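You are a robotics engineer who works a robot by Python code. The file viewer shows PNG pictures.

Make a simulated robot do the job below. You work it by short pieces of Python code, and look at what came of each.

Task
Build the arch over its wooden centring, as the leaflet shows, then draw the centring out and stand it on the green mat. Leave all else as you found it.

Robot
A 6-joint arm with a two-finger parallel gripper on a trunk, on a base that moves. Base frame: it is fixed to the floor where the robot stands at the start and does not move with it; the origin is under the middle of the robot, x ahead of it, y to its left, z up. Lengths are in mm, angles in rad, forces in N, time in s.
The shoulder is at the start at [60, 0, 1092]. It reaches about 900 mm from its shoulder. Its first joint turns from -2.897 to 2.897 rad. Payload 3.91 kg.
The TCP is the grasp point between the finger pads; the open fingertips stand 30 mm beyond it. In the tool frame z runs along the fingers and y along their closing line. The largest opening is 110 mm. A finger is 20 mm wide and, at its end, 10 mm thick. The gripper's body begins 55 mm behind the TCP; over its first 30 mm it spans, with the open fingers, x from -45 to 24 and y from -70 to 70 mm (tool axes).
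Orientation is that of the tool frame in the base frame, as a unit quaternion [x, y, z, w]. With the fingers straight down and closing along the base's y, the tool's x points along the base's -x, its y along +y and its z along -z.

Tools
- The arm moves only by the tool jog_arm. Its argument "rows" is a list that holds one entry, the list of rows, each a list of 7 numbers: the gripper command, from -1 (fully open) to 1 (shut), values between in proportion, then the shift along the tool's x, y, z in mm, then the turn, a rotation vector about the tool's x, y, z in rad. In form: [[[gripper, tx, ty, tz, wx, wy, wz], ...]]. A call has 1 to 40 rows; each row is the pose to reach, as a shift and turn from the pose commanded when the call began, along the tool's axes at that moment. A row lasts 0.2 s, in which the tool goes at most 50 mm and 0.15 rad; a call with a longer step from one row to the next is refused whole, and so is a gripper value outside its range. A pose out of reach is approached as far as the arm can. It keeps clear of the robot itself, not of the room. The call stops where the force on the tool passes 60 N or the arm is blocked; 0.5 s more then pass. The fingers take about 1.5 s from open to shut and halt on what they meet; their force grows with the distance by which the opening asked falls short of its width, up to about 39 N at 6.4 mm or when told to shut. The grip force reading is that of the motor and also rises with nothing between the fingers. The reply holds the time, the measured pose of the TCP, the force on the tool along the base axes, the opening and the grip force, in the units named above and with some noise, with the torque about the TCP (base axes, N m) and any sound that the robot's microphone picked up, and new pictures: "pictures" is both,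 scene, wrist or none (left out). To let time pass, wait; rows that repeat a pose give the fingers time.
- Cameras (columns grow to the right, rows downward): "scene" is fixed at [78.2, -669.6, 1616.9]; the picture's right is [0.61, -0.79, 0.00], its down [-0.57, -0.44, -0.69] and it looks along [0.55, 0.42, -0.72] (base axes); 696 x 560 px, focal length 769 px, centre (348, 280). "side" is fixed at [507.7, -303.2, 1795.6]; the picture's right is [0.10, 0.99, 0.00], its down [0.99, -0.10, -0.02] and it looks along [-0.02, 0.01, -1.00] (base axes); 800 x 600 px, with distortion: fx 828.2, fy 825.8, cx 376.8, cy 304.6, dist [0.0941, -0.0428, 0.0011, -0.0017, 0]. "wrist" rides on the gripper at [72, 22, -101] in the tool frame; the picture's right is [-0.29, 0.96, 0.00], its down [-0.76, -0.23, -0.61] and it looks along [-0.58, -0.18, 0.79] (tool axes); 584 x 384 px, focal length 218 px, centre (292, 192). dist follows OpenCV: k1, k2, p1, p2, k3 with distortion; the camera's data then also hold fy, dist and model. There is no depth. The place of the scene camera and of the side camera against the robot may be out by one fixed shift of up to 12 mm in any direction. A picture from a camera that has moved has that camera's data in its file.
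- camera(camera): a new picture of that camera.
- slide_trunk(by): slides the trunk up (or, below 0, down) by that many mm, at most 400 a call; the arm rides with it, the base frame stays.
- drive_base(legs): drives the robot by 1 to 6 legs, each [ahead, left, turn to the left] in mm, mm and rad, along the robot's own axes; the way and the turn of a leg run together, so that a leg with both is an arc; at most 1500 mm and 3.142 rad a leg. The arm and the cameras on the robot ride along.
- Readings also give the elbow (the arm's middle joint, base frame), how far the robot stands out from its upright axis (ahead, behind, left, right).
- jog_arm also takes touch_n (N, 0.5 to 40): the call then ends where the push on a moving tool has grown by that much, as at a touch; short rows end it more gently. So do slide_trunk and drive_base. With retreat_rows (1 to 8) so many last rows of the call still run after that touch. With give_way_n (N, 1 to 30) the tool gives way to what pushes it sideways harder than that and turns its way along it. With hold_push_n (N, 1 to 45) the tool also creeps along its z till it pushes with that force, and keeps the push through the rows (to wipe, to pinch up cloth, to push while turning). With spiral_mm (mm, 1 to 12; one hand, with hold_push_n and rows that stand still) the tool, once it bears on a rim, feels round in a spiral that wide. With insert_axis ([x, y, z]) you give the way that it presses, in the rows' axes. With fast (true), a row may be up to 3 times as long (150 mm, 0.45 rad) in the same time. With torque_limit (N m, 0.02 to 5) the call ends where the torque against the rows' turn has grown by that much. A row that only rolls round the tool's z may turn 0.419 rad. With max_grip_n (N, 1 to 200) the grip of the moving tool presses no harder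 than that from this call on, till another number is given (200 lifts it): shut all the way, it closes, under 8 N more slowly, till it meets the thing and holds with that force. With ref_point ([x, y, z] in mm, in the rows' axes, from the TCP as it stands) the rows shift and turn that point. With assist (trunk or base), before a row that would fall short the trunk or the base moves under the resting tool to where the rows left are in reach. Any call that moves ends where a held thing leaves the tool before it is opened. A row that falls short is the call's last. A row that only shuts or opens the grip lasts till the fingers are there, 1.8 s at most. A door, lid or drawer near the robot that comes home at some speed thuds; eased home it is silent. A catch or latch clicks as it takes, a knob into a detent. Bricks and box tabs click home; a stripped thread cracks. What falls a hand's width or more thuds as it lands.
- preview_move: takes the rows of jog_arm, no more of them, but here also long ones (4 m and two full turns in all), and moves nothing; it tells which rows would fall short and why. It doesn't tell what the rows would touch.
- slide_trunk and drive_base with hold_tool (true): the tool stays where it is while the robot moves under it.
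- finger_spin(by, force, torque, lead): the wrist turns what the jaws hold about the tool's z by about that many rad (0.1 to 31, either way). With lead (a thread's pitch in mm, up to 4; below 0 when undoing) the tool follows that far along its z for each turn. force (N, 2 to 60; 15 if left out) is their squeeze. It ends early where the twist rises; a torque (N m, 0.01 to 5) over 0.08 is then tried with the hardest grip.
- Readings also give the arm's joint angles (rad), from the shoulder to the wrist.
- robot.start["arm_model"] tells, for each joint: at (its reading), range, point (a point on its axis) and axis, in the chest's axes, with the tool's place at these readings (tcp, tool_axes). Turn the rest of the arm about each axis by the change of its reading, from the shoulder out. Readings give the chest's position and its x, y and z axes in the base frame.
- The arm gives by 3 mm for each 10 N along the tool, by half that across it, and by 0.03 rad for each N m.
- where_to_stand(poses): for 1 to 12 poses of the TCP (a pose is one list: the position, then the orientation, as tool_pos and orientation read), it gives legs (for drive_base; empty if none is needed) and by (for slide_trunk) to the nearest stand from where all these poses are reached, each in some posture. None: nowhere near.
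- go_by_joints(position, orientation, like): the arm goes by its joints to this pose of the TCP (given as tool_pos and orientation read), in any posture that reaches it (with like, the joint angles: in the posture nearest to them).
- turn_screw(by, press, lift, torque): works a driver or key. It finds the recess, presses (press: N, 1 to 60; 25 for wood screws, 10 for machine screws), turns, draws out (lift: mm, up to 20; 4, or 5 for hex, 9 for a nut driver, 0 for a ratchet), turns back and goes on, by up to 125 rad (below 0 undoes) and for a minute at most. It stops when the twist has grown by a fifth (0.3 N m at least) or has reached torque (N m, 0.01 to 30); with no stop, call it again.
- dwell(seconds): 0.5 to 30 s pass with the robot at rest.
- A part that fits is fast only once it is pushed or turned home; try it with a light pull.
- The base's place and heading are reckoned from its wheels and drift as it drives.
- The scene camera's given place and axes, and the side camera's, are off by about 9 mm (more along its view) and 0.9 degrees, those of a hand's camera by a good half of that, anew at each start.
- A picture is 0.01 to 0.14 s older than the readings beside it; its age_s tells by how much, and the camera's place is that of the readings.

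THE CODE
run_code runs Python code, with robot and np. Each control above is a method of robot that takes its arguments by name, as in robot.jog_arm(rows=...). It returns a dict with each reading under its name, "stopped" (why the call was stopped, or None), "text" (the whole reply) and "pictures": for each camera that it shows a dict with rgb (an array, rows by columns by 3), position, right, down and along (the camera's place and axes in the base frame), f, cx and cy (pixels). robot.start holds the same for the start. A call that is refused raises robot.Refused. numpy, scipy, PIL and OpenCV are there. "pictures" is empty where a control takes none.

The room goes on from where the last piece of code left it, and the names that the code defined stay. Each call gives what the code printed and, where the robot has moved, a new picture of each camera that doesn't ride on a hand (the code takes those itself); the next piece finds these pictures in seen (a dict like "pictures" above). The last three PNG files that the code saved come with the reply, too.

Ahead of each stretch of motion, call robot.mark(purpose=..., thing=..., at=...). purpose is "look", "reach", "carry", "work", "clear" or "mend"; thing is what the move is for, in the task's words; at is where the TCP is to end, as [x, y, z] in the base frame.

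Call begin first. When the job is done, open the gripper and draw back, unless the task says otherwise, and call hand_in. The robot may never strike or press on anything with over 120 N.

Request:
begin()

```text
The code runs in /workdir/runs/start0.
clock: 0.0
tool_pos: [163.8, -394.8, 1125.1]
orientation: [0.001, 1.0, 0.001, 0.0]
wrist_force: [1.0, 0.3, -0.1]
moment: [0.03, -0.01, 0.02]
finger_gap: 110.0
finger_force: 0.1
joint angles: [1.312, 0.33, 0.0, 1.503, 0.0, 1.309, -1.311]
elbow: [84.8, -87.1, 1443.0]
trunk travel left (down, up): [-532.0, 58.0]
robot x, y, heading: [0.5, 0.4, 0.002]
stands out: [296.0, 296.0, 296.0, 463.0]
chest position: [-0.2, -0.6, 1092.3]
chest axes: [[1.0, 0.0, 0.0001], [0.0, 1.0, 0.0004], [-0.0001, -0.0004, 1.0]]
at 0 s; pictures: scene, side
```

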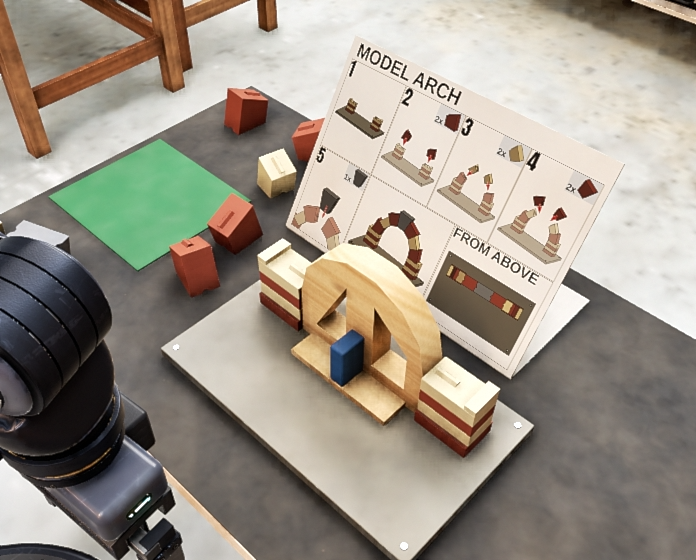

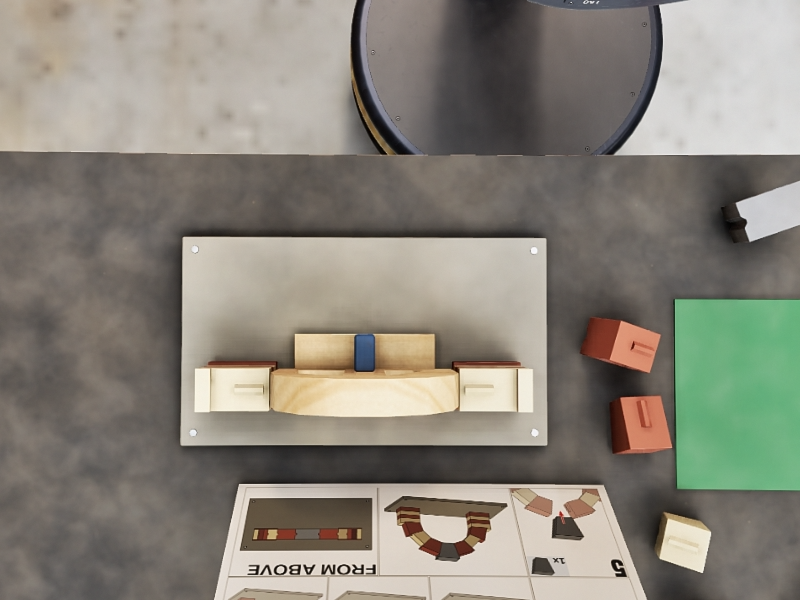

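```python
from PIL import Image
import cv2
s=robot.start
print(s.keys())
for k,v in s['pictures'].items():
    print(k,{a:b for a,b in v.items() if a!='rgb'})
print(s['arm_model'])
def up(img,box,k,name):
    im=Image.fromarray(img).crop(box)
    im=im.resize((im.width*k,im.height*k),Image.LANCZOS); im.save(name)
sc=s['pictures']['scene']['rgb']; sd=s['pictures']['side']['rgb']
up(sc,(280,30,640,390),4,'a.png')
up(sc,(150,70,350,310),5,'b.png')
w=robot.camera(camera='wrist')
print({a:b for a,b in w['pictures']['wrist'].items() if a!='rgb'})
Image.fromarray(w['pictures']['wrist']['rgb']).save('c.png')
```

```text
dict_keys(['stopped', 'text', 'clock', 'tool_pos', 'orientation', 'wrist_force', 'moment', 'finger_gap', 'finger_force', 'joint angles', 'elbow', 'trunk travel left (down, up)', 'robot x, y, heading', 'stands out', 'chest position', 'chest axes', 'pictures', 'arm_model'])
scene {'position': array([  78.2, -669.6, 1616.9]), 'right': array([ 0.6078, -0.7941,  0.    ]), 'down': array([-0.5711, -0.4371, -0.6948]), 'along': array([ 0.5517,  0.4223, -0.7192]), 'f': 769.3, 'cx': 348.0, 'cy': 280.0, 'age_s': 0.082}
wrist {'position': array([  92.5, -370.9, 1226.7]), 'right': array([ 2.897e-01,  9.571e-01, -9.000e-04]), 'down': array([ 0.7596, -0.2294,  0.6087]), 'along': array([ 0.5823, -0.177 , -0.7934]), 'f': 218.2, 'cx': 292.0, 'cy': 192.0, 'age_s': 0.098}
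side {'position': array([ 507.7, -303.2, 1795.6]), 'right': array([0.1026, 0.9947, 0.0048]), 'down': array([ 0.9946, -0.1025, -0.0187]), 'along': array([-0.0181,  0.0067, -0.9998]), 'f': 828.2, 'cx': 376.8, 'cy': 304.6, 'fy': 825.8, 'dist': array([ 0.0941, -0.0428,  0.0011, -0.0017,  0.    ]), 'model': 'radial', 'age_s': 0.082}
{'at': [1.31231, 0.32969, 0.0, 1.50186, -0.00017, 1.30935, -1.31109], 'range': [[-2.86234, 2.86234], [-1.46608, 2.05949], [0.0, 0.0], [0.03491, 2.6529], [-2.86234, 2.86234], [-2.00713, 2.00713], [-3.00197, 3.00197]], 'point': [[60.1, 0.3, -165.5], [60.1, 0.4, 0.2], [69.1, -33.8, 103.5], [83.0, -86.0, 354.3], [107.6, -179.0, 297.6], [164.0, -392.4, 238.7], [164.0, -392.5, 168.7]], 'axis': [[-0.0001, -0.0004, -1.0], [0.9668, 0.2557, -0.0002], [0.0, 0.0, 0.0], [0.9668, 0.2557, -0.0002], [0.247, -0.9341, -0.2576], [0.9667, 0.2557, -0.0004], [-0.0001, -0.001, -1.0]], 'slides': [False, False, False, False, False, False, False], 'tcp': [164.0, -392.6, 33.7], 'tool_axes': [[-1.0, 0.0012, 0.0001], [0.0012, 1.0, -0.001], [-0.0001, -0.001, -1.0]]}
{'position': array([  92.5, -370.9, 1226.7]), 'right': array([ 2.897e-01,  9.571e-01, -9.000e-04]), 'down': array([ 0.7596, -0.2294,  0.6087]), 'along': array([ 0.5823, -0.177 , -0.7934]), 'f': 218.2, 'cx': 292.0, 'cy': 192.0, 'age_s': 0.098}
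at 0 s; pictures: a.png, b.png, c.png
```

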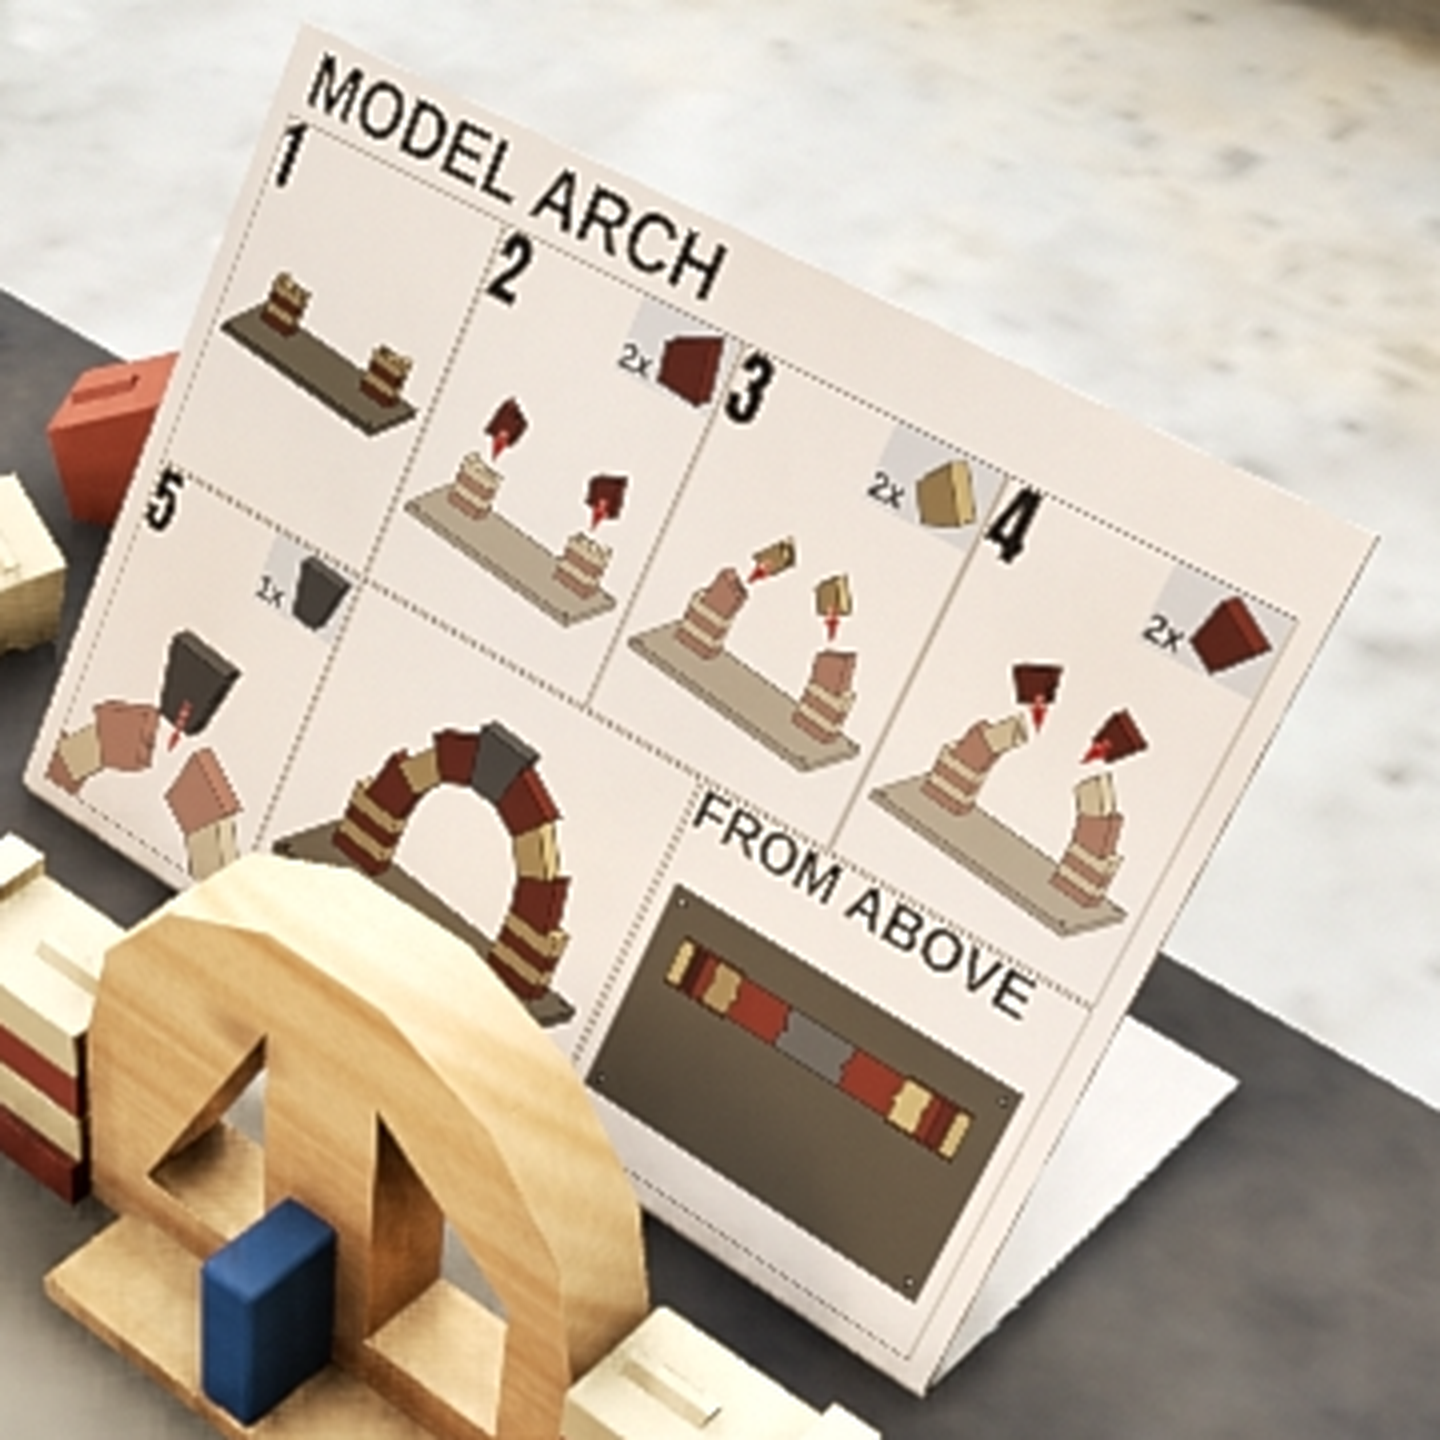

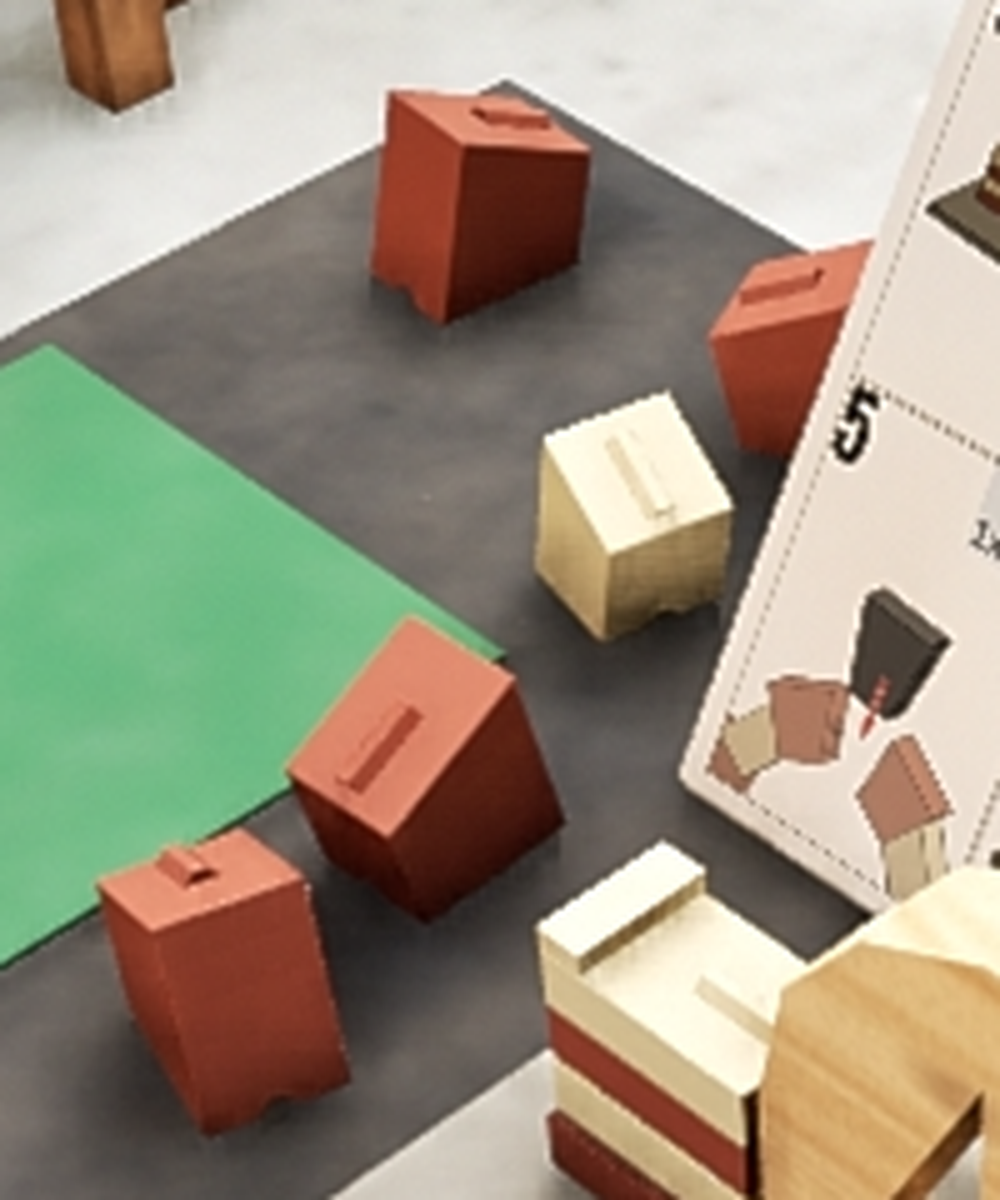

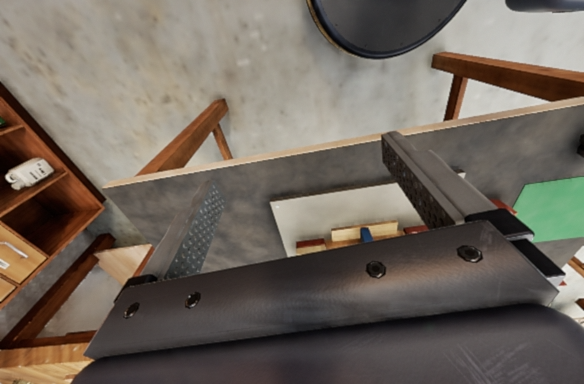

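```python
up(sd,(170,300,560,460),4,'a.png')
up(sd,(560,160,800,600),3,'b.png')
up(sc,(240,220,520,470),5,'c.png')
```

```text
at 0 s; pictures: a.png, b.png, c.png
```

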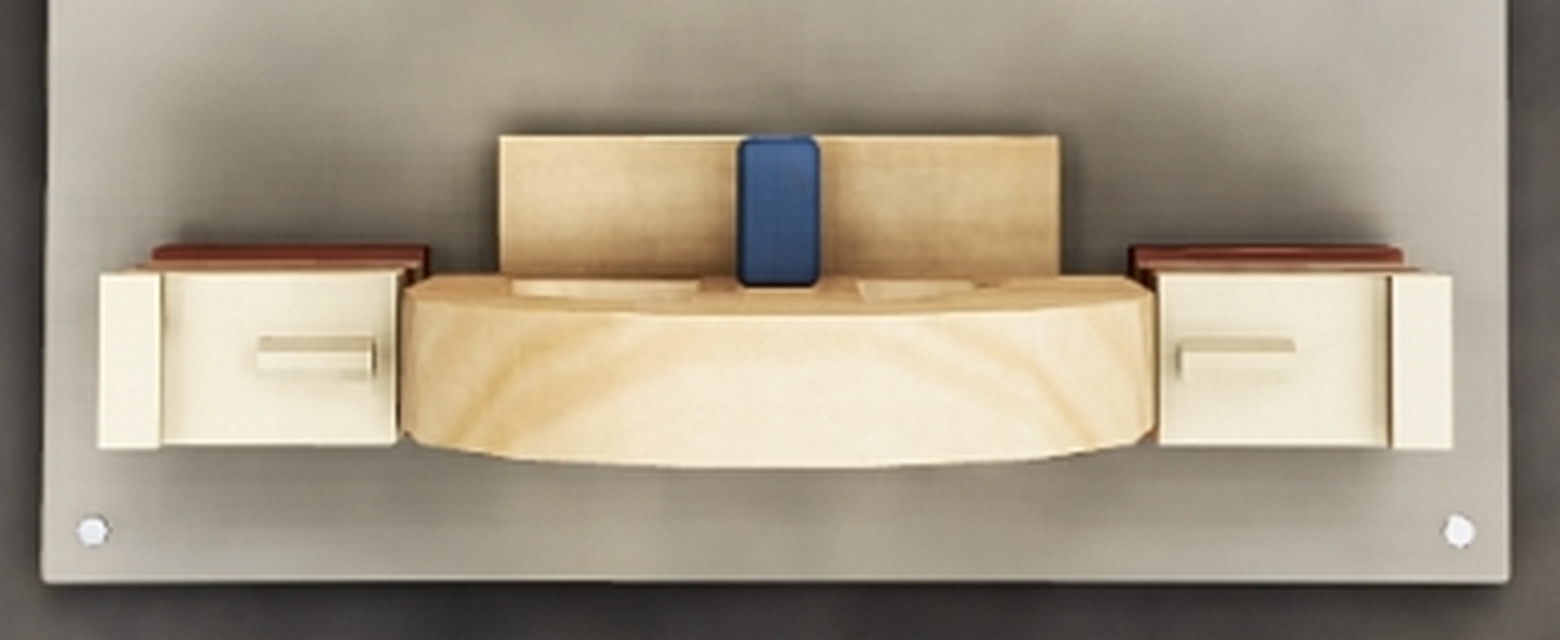

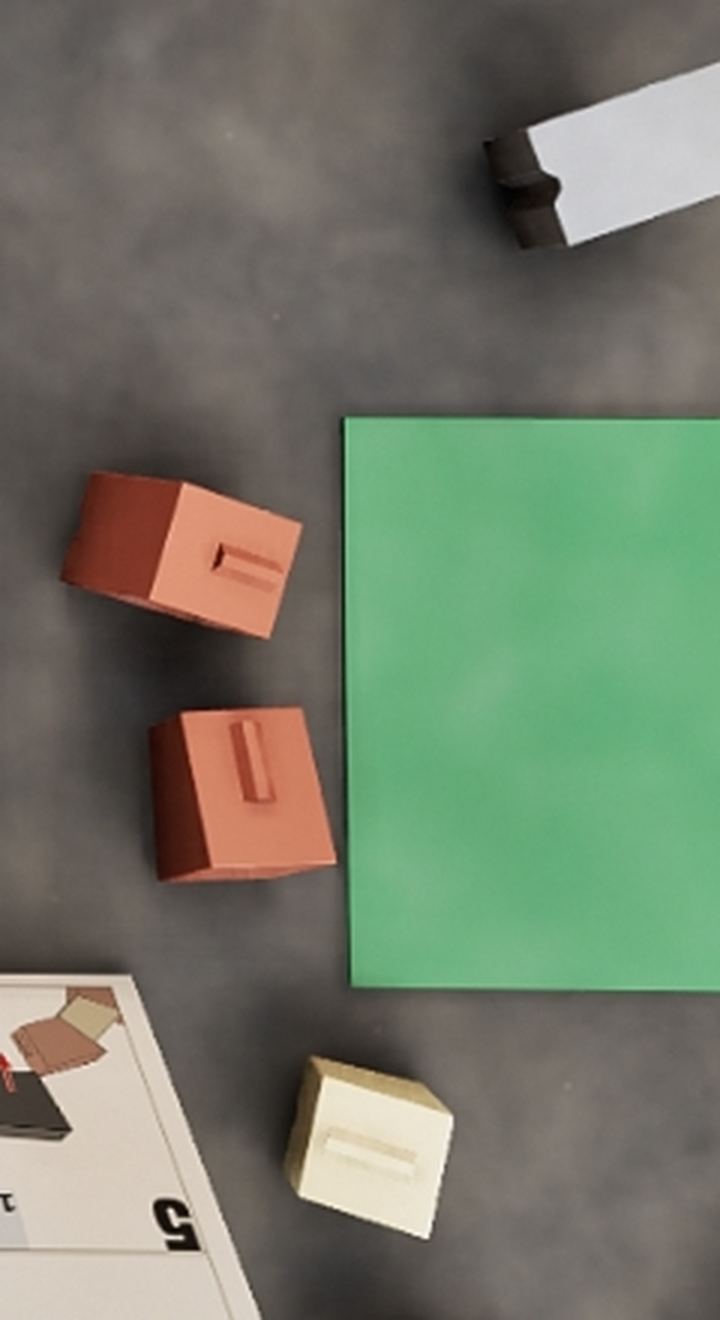

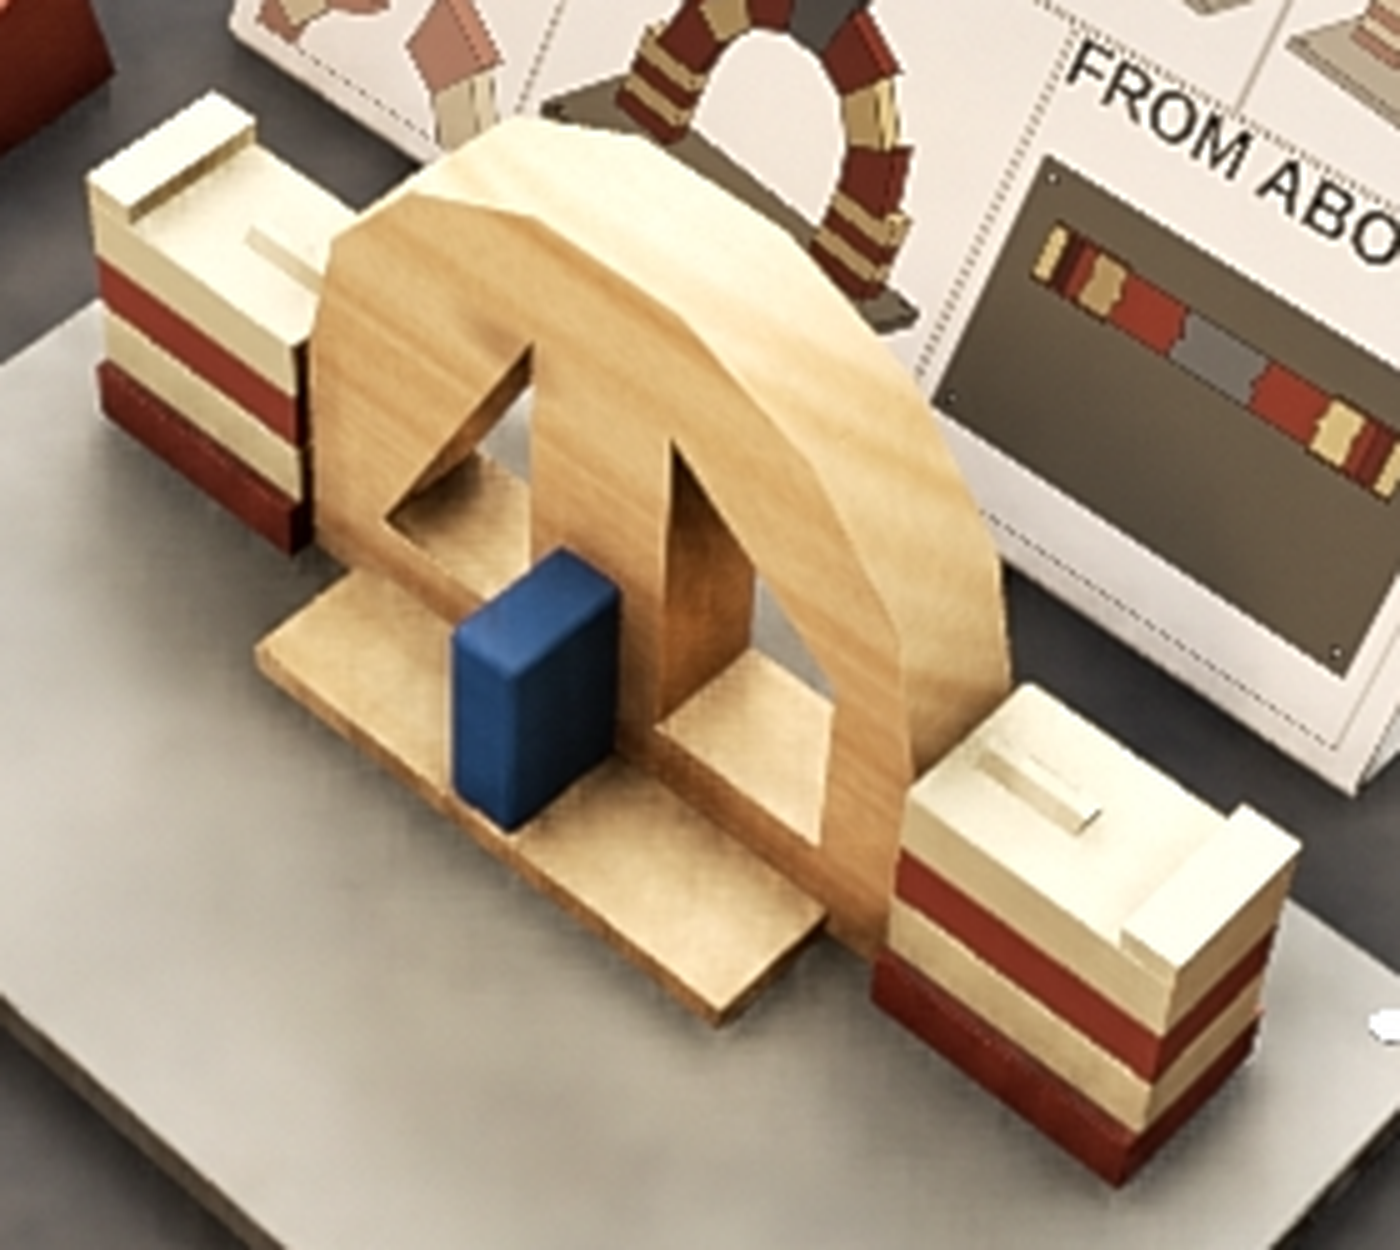

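```python
from scipy.spatial.transform import Rotation as Rot
from scipy.optimize import least_squares
np.set_printoptions(precision=2,suppress=True,linewidth=150)
def camd(p):
    R=np.array([p['right'],p['down'],p['along']],float)
    U,_,Vt=np.linalg.svd(R); R=U@Vt
    return dict(pos=np.array(p['position'],float),R=R,K=np.array([[p['f'],0,p['cx']],[0,p.get('fy',p['f']),p['cy']],[0,0,1.]]),dist=np.array(p.get('dist',np.zeros(5)),float))
SC=camd(s['pictures']['scene']); SD=camd(s['pictures']['side'])
def ray(c,uv):
    n=cv2.undistortPoints(np.array([[uv]],float),c['K'],c['dist'])[0,0]
    d=c['R'].T@np.array([n[0],n[1],1]); return d/np.linalg.norm(d)
def proj(c,P):
    P=np.atleast_2d(np.array(P,float))
    q=(P-c['pos'])@c['R'].T
    uv,_=cv2.projectPoints(q.reshape(-1,1,3),np.zeros(3),np.zeros(3),c['K'],c['dist'])
    return uv[:,0,:]
def onz(c,uv,z):
    d=ray(c,uv); return c['pos']+d*(z-c['pos'][2])/d[2]
def tri(obs):
    A=np.zeros((3,3));b=np.zeros(3)
    for c,uv in obs:
        d=ray(c,uv);M=np.eye(3)-np.outer(d,d);A+=M;b+=M@c['pos']
    P=np.linalg.solve(A,b)
    e=[np.linalg.norm(np.cross(P-c['pos'],ray(c,uv))) for c,uv in obs]
    return P,np.array(e)
# continuous pixel coords (pixel edge at integer)
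def C5(x,y): return (240+x/5,220+y/5)
def A4(x,y): return (170+x/4,300+y/4)
def B5(x,y): return (150+x/5,70+y/5)
def B3(x,y): return (560+x/3,160+y/3)
pts={
'screwNL':((176.5,347.5),(534.5,251)),
'screwNR':((404.3,546.3),(195,249.8)),
'screwFR':((518,425),A4(93,531)),
'footNL':(C5(256,648),A4(1060,137)),
'footNR':(C5(722,1007),A4(500,136)),
'Lpier_out_near':(C5(87,176),A4(1452,276)),
'Lpier_out_far':(C5(214,91),A4(1452,448)),
'Llip_in_near':(C5(128,208),A4(1393,276)),
'Llip_in_far':(C5(254,121),A4(1393,448)),
'Lpier_in_near':(C5(293,347),A4(1159,277)),
'Rpier_in_near':(C5(910,793),A4(396,273)),
'Rpier_in_far':(C5(1027,683),A4(396,444)),
'Rpier_out_near':(C5(1178,968),A4(100,274)),
'Rpier_out_far':(C5(1302,845),A4(99,448)),
'Rlip_in_near':(C5(1121,927),A4(160,274)),
'Rlip_in_far':(C5(1246,804),A4(160,448)),
'matFR':(B5(505,657),B3(351,987)),
'r1_top_hi_near':(B5(158,932),B3(184,482)),
'r1_top_hi_far':(B5(305,879),B3(151,600)),
'r1_top_lo_near':(B5(98,885),B3(302,523)),
'r1_top_lo_far':(B5(241,829),B3(269,638)),
'r1_bot_near':(B5(206,1137),B3(92,472)),
'r1_bot_far':(B5(351,1081),B3(61,580)),
'r2_lo_L':(B5(286,770),B3(302,708)),
'r2_lo_R':(B5(388,837),B3(181,713)),
'r2_hi_L':(B5(412,615),B3(337,863)),
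'r2_hi_R':(B5(514,677),B3(211,868)),
'r2_bot_nearR':(B5(425,922),B3(150,729)),
'r2_bot_farR':(B5(566,823),B3(160,881)),
'c1_a':(B5(541,437),B3(454,1115)),
'c1_b':(B5(667,392),B3(430,1239)),
'c1_c':(B5(733,506),B3(299,1196)),
'c1_d':(B5(610,552),B3(323,1076)),
'c1_bot':(B5(603,642),B3(311,1054)),
}
for k,(a,b) in pts.items():
    P,e=tri([(SC,a),(SD,b)]); print(k,P,e)
```

```text
screwNL [ 446.24 -107.49  833.97] [1.03 1.03]
screwNR [ 404.4  -497.48  834.43] [1.92 1.92]
screwFR [ 614.08 -519.68  832.03] [2.57 2.57]
footNL [ 530.54 -232.69  841.09] [1.24 1.24]
footNR [ 513.59 -392.54  843.13] [1.4 1.4]
Lpier_out_near [ 576.14 -140.65  921.15] [0.21 0.21]
Lpier_out_far [ 620.98 -145.49  920.88] [0.28 0.28]
Llip_in_near [ 574.75 -155.84  919.68] [0.13 0.13]
Llip_in_far [ 619.57 -160.61  919.67] [0.34 0.34]
Lpier_in_near [ 569.16 -216.    910.93] [0.51 0.51]
Rpier_in_near [ 546.9  -417.43  912.26] [0.78 0.78]
Rpier_in_far [ 591.65 -421.43  910.54] [1.56 1.56]
Rpier_out_near [ 538.25 -492.57  920.22] [1.44 1.44]
Rpier_out_far [ 583.65 -497.35  919.27] [1.37 1.37]
Rlip_in_near [ 539.94 -477.16  920.09] [1.38 1.38]
Rlip_in_far [ 585.47 -481.73  919.63] [1.16 1.16]
matFR [738.79  30.4  815.32] [1.56 1.56]
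r1_top_hi_near [536.25 -33.48 886.43] [0.32 0.32]
r1_top_hi_far [577.58 -48.93 884.04] [0.27 0.27]
r1_top_lo_near [556.28  16.5  860.03] [0.34 0.34]
r1_top_lo_far [597.38  -0.41 861.08] [0.81 0.81]
r1_bot_near [529.67 -47.1  818.74] [1.42 1.42]
r1_bot_far [570.73 -63.63 818.  ] [1.27 1.27]
r2_lo_L [624.8    9.14 859.25] [0.63 0.63]
r2_lo_R [622.08 -35.23 859.38] [0.98 0.98]
r2_hi_L [678.8    6.38 884.11] [0.15 0.15]
r2_hi_R [675.66 -38.49 885.36] [0.86 0.86]
r2_bot_nearR [631.81 -35.54 817.88] [1.59 1.59]
r2_bot_farR [691.3  -38.13 815.97] [1.38 1.38]
c1_a [773.17  39.62 877.97] [0.97 0.97]
c1_b [817.2   25.98 875.78] [0.48 0.48]
c1_c [803.75 -12.34 856.35] [0.91 0.91]
c1_d [760.31   1.1  858.76] [1.02 1.02]
c1_bot [763.66  11.63 814.62] [0.72 0.72]
at 0 s; pictures: none, as the robot has not moved
```

```python
for k,uv,z in [('tablecorner',B5(507,80),815),('r3 bot near',B5(443,325),815),('r3 bot L',B5(371,273),815),('r3 bot R',B5(579,262),815),
 ('r3 hi a',B5(388,91),884),('r3 hi b',B5(463,146),884),('r3 lo b',B5(591,152),858),
 ('r4 lo a',B5(709,336),858),('r4 lo b',B5(752,264),858),('r4 bot',B5(741,449),815),('mat FL',B5(50,344),816),('mat NL',(49.5,196.5),816),('mat NR',(138,270),816),
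 ('leaf BL',B5(680,778),816),('leaf BR',(512,378),816),('leaf back R',(589,300),816),('table far',(696,338),815),('table left',(0,214),815),('table near',(253,559),816),
 ('key1',(22,221),895),('key2',(68,236),895),('unk',(1,228),860)]:
    print(k,onz(SC,uv,z))
for k,uv,z in [('edge',(0,151),816),('edge',(800,155),816),('mat NR',B3(345,417),817),('key a',B3(527,128),895),('key b',B3(568,246),895),('key c',B3(720,62),895),('keybot a',B3(485,141),817),('keybot b',B3(521,248),817),('leafBL',(604,485),817),('leafBR',(239,484),817),
  ('trunk',(600,8),1000),('trunk',(600,8),800),('trunk',(600,8),600),('baseL',(663,40),250),('baseR',(351,40),250)]:
    print(k,onz(SD,uv,z))
W0=camd(w['pictures']['wrist'])
print(onz(W0,(103,187),816),onz(W0,(583,103),816))
up(sc,(0,180,120,300),8,'a.png')
up(w['pictures']['wrist']['rgb'],(292,0,584,260),5,'b.png')
up(sd,(200,470,660,600),3,'c.png')
```

```text
tablecorner [991.31 262.41 815.  ]
r3 bot near [859.24 172.35 815.  ]
r3 bot L [866.85 214.79 815.  ]
r3 bot R [917.53 159.88 815.  ]
r3 hi a [882.27 210.42 884.  ]
r3 hi b [872.76 166.04 884.  ]
r3 lo b [925.69 157.06 858.  ]
r4 lo a [866.82  52.31 858.  ]
r4 lo b [907.57  67.66 858.  ]
r4 bot [868.25  42.17 815.  ]
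mat FL [765.87 273.33 816.  ]
mat NL [548.31 298.11 816.  ]
mat NR [521.68  57.53 816.  ]
leaf BL [727.38 -51.4  816.  ]
leaf BR [ 681.61 -473.93  816.  ]
leaf back R [ 868.26 -493.43  816.  ]
table far [ 892.6  -638.28  815.  ]
table left [474.28 326.14 815.  ]
table near [ 300.49 -371.2   816.  ]
key1 [444.59 189.36 895.  ]
key2 [464.06 112.73 895.  ]
unk [434.2  242.46 860.  ]
edge [ 267.05 -712.91  816.  ]
edge [366.32 212.35 816.  ]
mat NR [519.15  51.97 817.  ]
key a [421.38  98.55 895.  ]
key b [465.14 108.34 895.  ]
key c [405.17 167.94 895.  ]
keybot a [417.23 116.89 817.  ]
keybot b [460.34 126.12 817.  ]
leafBL [727.04 -54.44 817.  ]
leafBR [ 682.35 -478.05  817.  ]
trunk [ 232.64  -56.65 1000.  ]
trunk [163.49   5.33 800.  ]
trunk [ 94.35  67.31 600.  ]
baseL [ 45.18 284.92 250.  ]
baseR [ -16.82 -289.65  250.  ]
[ 252.37 -880.46  816.  ] [351.99  98.91 816.  ]
at 0 s; pictures: a.png, b.png, c.png
```

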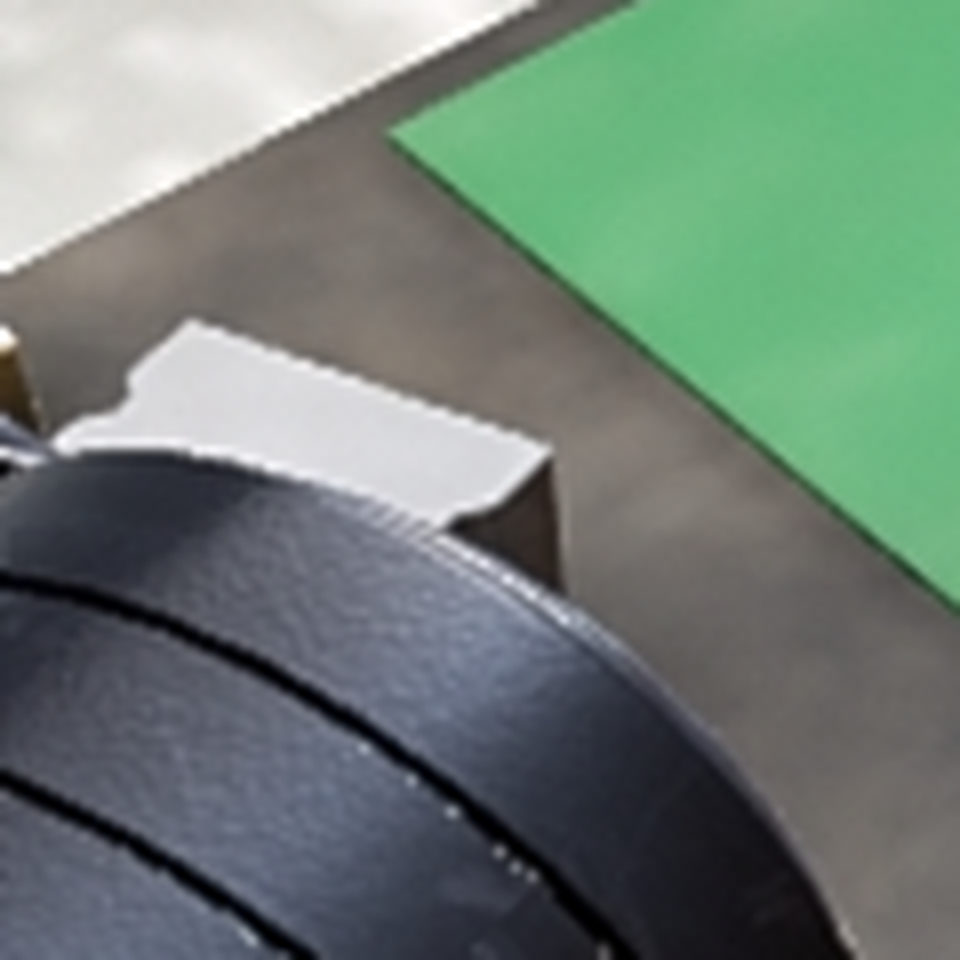

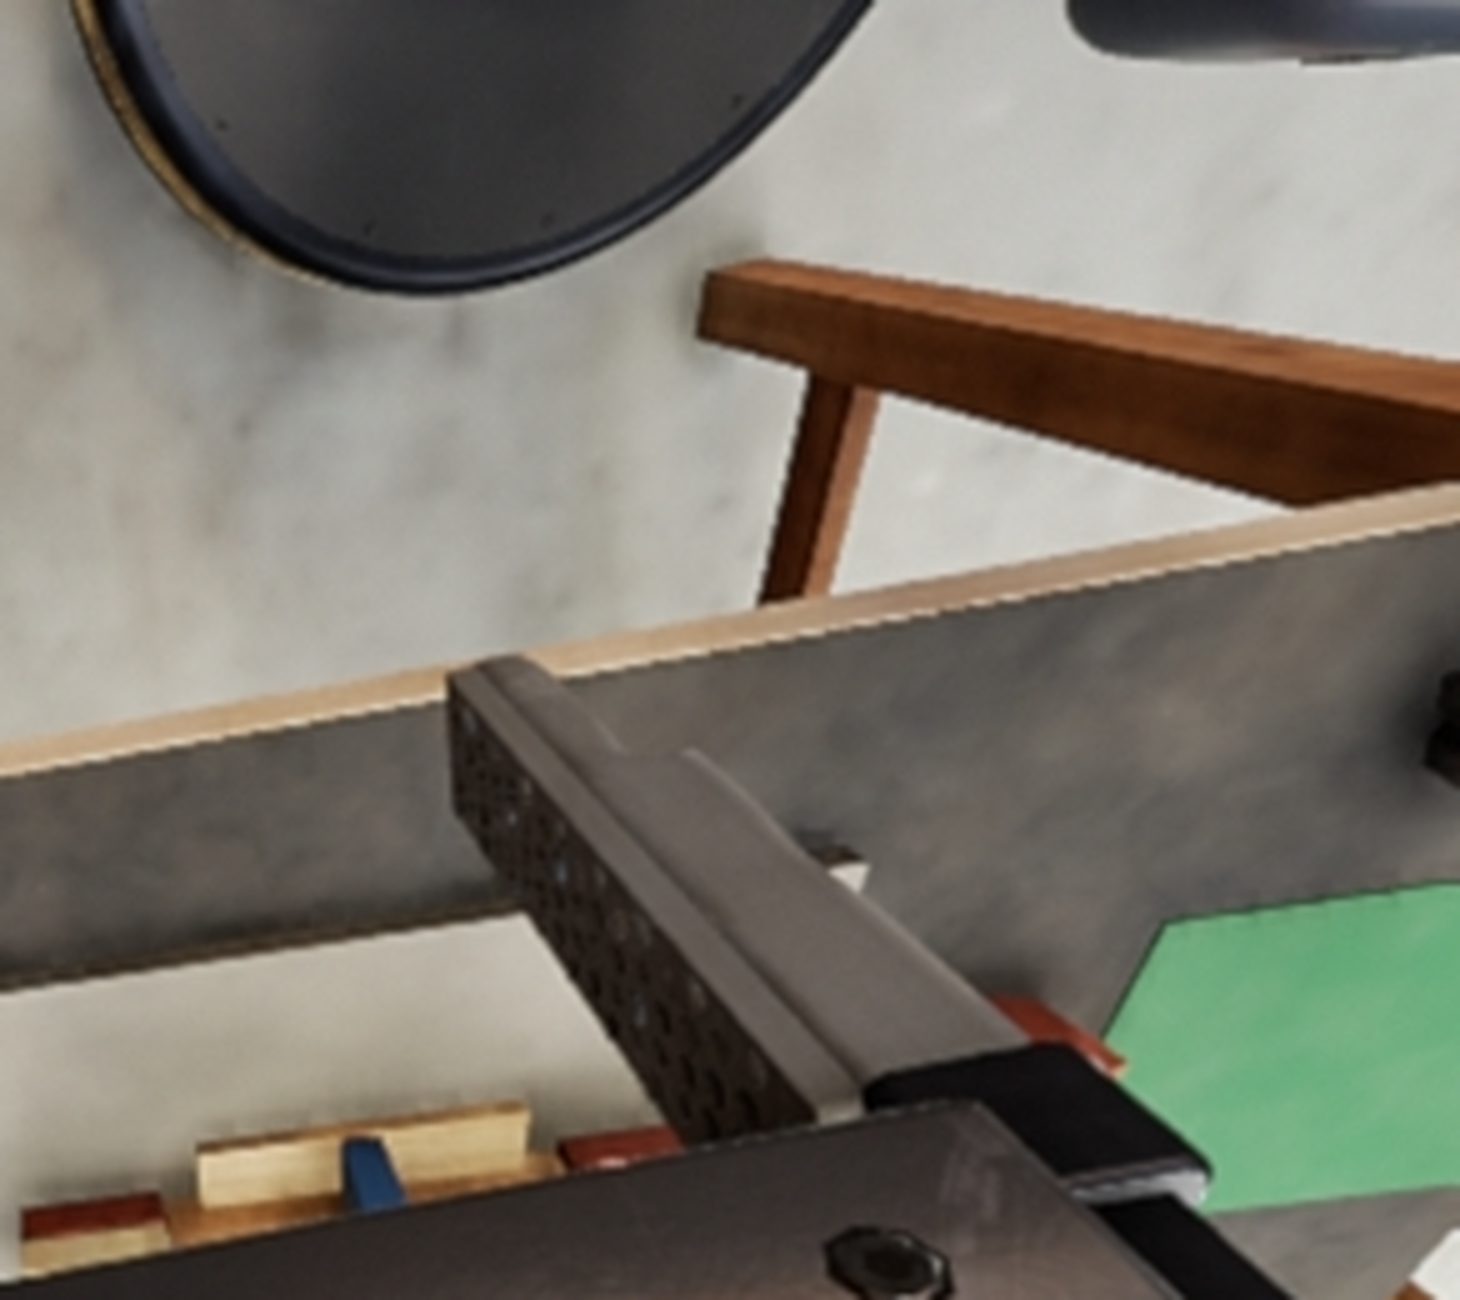

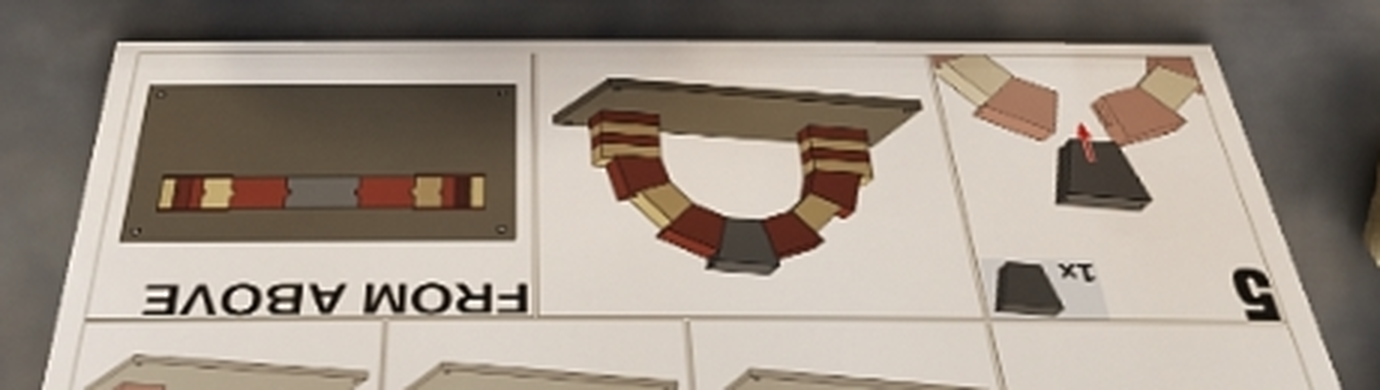

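```python
for i in range(4):
    r=robot.camera(camera='wrist'); print({k:v for k,v in r.items() if k not in('pictures',)}, r['pictures']['wrist']['position'])
print('leg',onz(W0,(292+697/5,335/5),0),onz(W0,(292+708/5,272/5),0),onz(W0,(292+760/5,258/5),0))
print('trunk corner',tri([(W0,(512,11)),(SD,(540,5))]))
for z in (700,750,800,850,900): print(z,onz(W0,(512,11),z),onz(W0,(560,12),z),onz(SD,(540,5),z),onz(SD,(600,8),z))
# leaflet top corners: lie in vertical planes through the bottom corners
U=np.array([np.cos(np.radians(-6.15)),np.sin(np.radians(-6.15)),0]);V=np.array([-U[1],U[0],0]);Z=np.array([0,0,1.])
def onplane(c,uv,P0,n):
    d=ray(c,uv); return c['pos']+d*((np.array(P0)-c['pos'])@n)/(d@n)
print('leaf TL',onplane(SC,(356,35.5),[727,-52,816],V),'TR',onplane(SC,(625,164),[682,-475,816],V))
def toolR(hx,tilt=0):
    # hx: heading of tool x (deg); tilt>0: hand leans toward the camera side (tool +x)
    h=np.radians(hx);t=np.radians(tilt)
    e=np.array([np.cos(h),np.sin(h),0])
    z=-(np.cos(t)*Z+np.sin(t)*e); x=np.cos(t)*e-np.sin(t)*Z
    return np.array([x,np.cross(z,x),z]).T
def pose(p,hx,tilt=0): return list(map(float,p))+list(map(float,Rot.from_matrix(toolR(hx,tilt)).as_quat()))
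poses=[pose((565,-25,853),248),pose((898,32,853),110),pose((898,32,950),110),pose((893,187,853),169,28),pose((788,13,850),71,13),pose((420,250,850),180),pose((434,143,870),103),
pose((566,-448,950),84),pose((580,-319,1150),84),pose((535,-314,875),174,38),pose((450,-305,875),174,38),pose((610,170,862),174,38)]
print(robot.where_to_stand(poses=poses))
```

```text
{'stopped': None, 'text': 'taken', 'taken': ''} [  92.5 -370.9 1226.7]
{'stopped': None, 'text': 'taken', 'taken': ''} [  92.5 -370.9 1226.7]
{'stopped': None, 'text': 'taken', 'taken': ''} [  92.5 -370.9 1226.7]
{'stopped': None, 'text': 'taken', 'taken': ''} [  92.5 -370.9 1226.7]
leg [449.24 236.55   0.  ] [395.95 242.26   0.  ] [398.15 288.44   0.  ]
trunk corner (array([165.46, -74.54, 834.81]), array([1.34, 1.34]))
700 [191.57  25.68 700.  ] [219.08 111.58 700.  ] [116.26 -41.28 700.  ] [128.92  36.32 700.  ]
750 [182.17 -11.97 750.  ] [207.06  65.77 750.  ] [134.13 -53.24 750.  ] [146.21  20.83 750.  ]
800 [172.76 -49.61 800.  ] [195.04  19.97 800.  ] [151.99 -65.19 800.  ] [163.49   5.33 800.  ]
850 [163.36 -87.26 850.  ] [183.03 -25.83 850.  ] [169.86 -77.14 850.  ] [180.78 -10.16 850.  ]
900 [ 153.95 -124.91  900.  ] [171.01 -71.63 900.  ] [187.72 -89.1  900.  ] [198.06 -25.66 900.  ]
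leaf TL [ 881.87  -68.69 1075.32] TR [ 833.28 -491.3  1075.34]
{'stopped': None, 'text': 'legs: [[300.0, -75.0, 0.0]]\nby: -200.0', 'legs': [[300.0, -75.0, 0.0]], 'by': -200.0, 'pictures': {}}
at 0 s; pictures: scene, side
```

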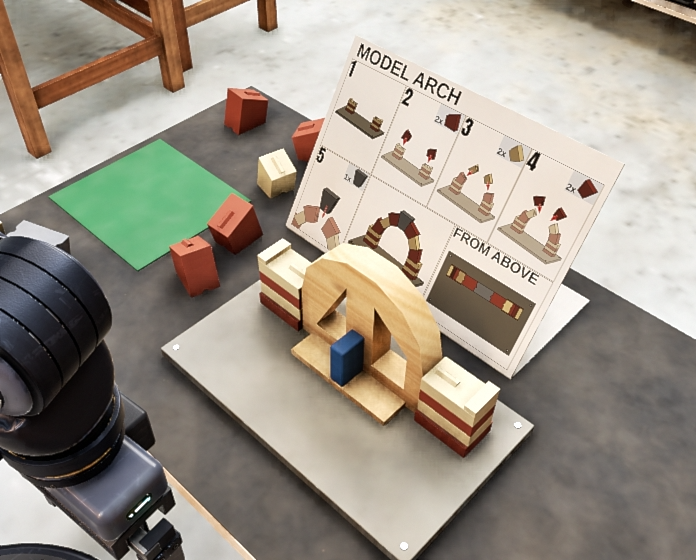

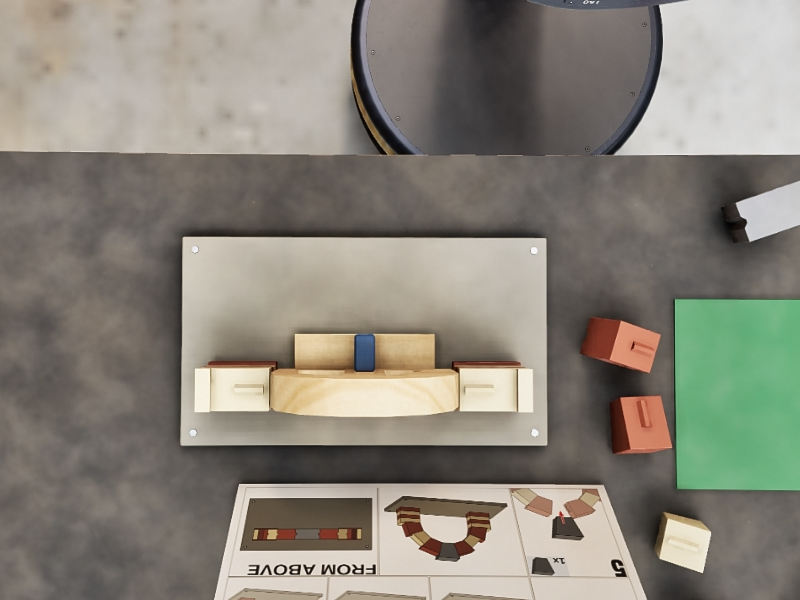

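```python
TH=np.pi/7
def wedge(ri,ro,d=45,th=TH):
    # local: x outward (0 at middle of bed), y depth, z up
    m=(ri+ro)/2
    pr=[(ri-m,0),(ro-m,0),(ro*np.cos(th)-m,ro*np.sin(th)),(ri*np.cos(th)-m,ri*np.sin(th))]
    return np.array([[a,-d/2,b] for a,b in pr]+[[a,d/2,b] for a,b in pr])
def Rz(deg): return Rot.from_euler('z',deg,degrees=True).as_matrix()
def place(Vs,x,y,z,h): return Vs@Rz(h).T+np.array([x,y,z])
def fitc(c,obs,x0,ri=100,ro=160,z=815):
    def f(p):
        P=place(wedge(ri,ro),p[0],p[1],z,p[2]); uv=proj(c,P)
        return np.concatenate([uv[i]-np.array(o) for i,o in obs])
    r=least_squares(f,x0); return r.x,np.abs(r.fun).max()
# heading = outward direction
print('r3',fitc(SC,[(1,B5(371,273)),(5,B5(443,325)),(4,B5(579,262)),(2,B5(388,91)),(6,B5(463,146)),(7,B5(591,152))],[893,187,169]))
print('r4',fitc(SC,[(3,B5(709,336)),(7,B5(752,264)),(0,B5(741,449))],[898,32,290]))
def cur_from(r): return np.array(r['tool_pos'],float),Rot.from_quat(r['orientation']).as_matrix()
def rowto(P0,R0,P,R,g): return [float(g)]+list(map(float,R0.T@(np.array(P)-P0)))+list(map(float,Rot.from_matrix(R0.T@R).as_rotvec()))
P0,R0=cur_from(s)
for x in (720,735,748,760,775):
    r=robot.preview_move(rows=[[rowto(P0,R0,(500,-50,1100),toolR(150),-1),rowto(P0,R0,(x-10,30,950),toolR(110),-1),rowto(P0,R0,(x,30,853),toolR(110),-1)]])
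    print(x,r['text'])
up(sc,(270,95,340,175),14,'a.png')
```

```text
r3 (array([891.7 , 186.63, 168.64]), np.float64(0.7441047028702599))
r4 (array([900.53,  22.18, 290.62]), np.float64(0.3515101149730526))
720 every row is in reach
735 every row is in reach
748 every row is in reach
760 every row is in reach
775 would fall short: row 2, 3 (row 2: joint 3 at its end (1 is at the shoulder); short by 9.0 mm and 0.017 rad; no clear posture reaches the last pose from here; it does with the base 100.0 mm ahead and 0.0 to the left; it does with the tool turned by [0.175, -0.489, 0.0] rad about the base axes; with assist the robot looks for a place from which the rows are in reach)
at 0 s; pictures: scene, side, a.png
```

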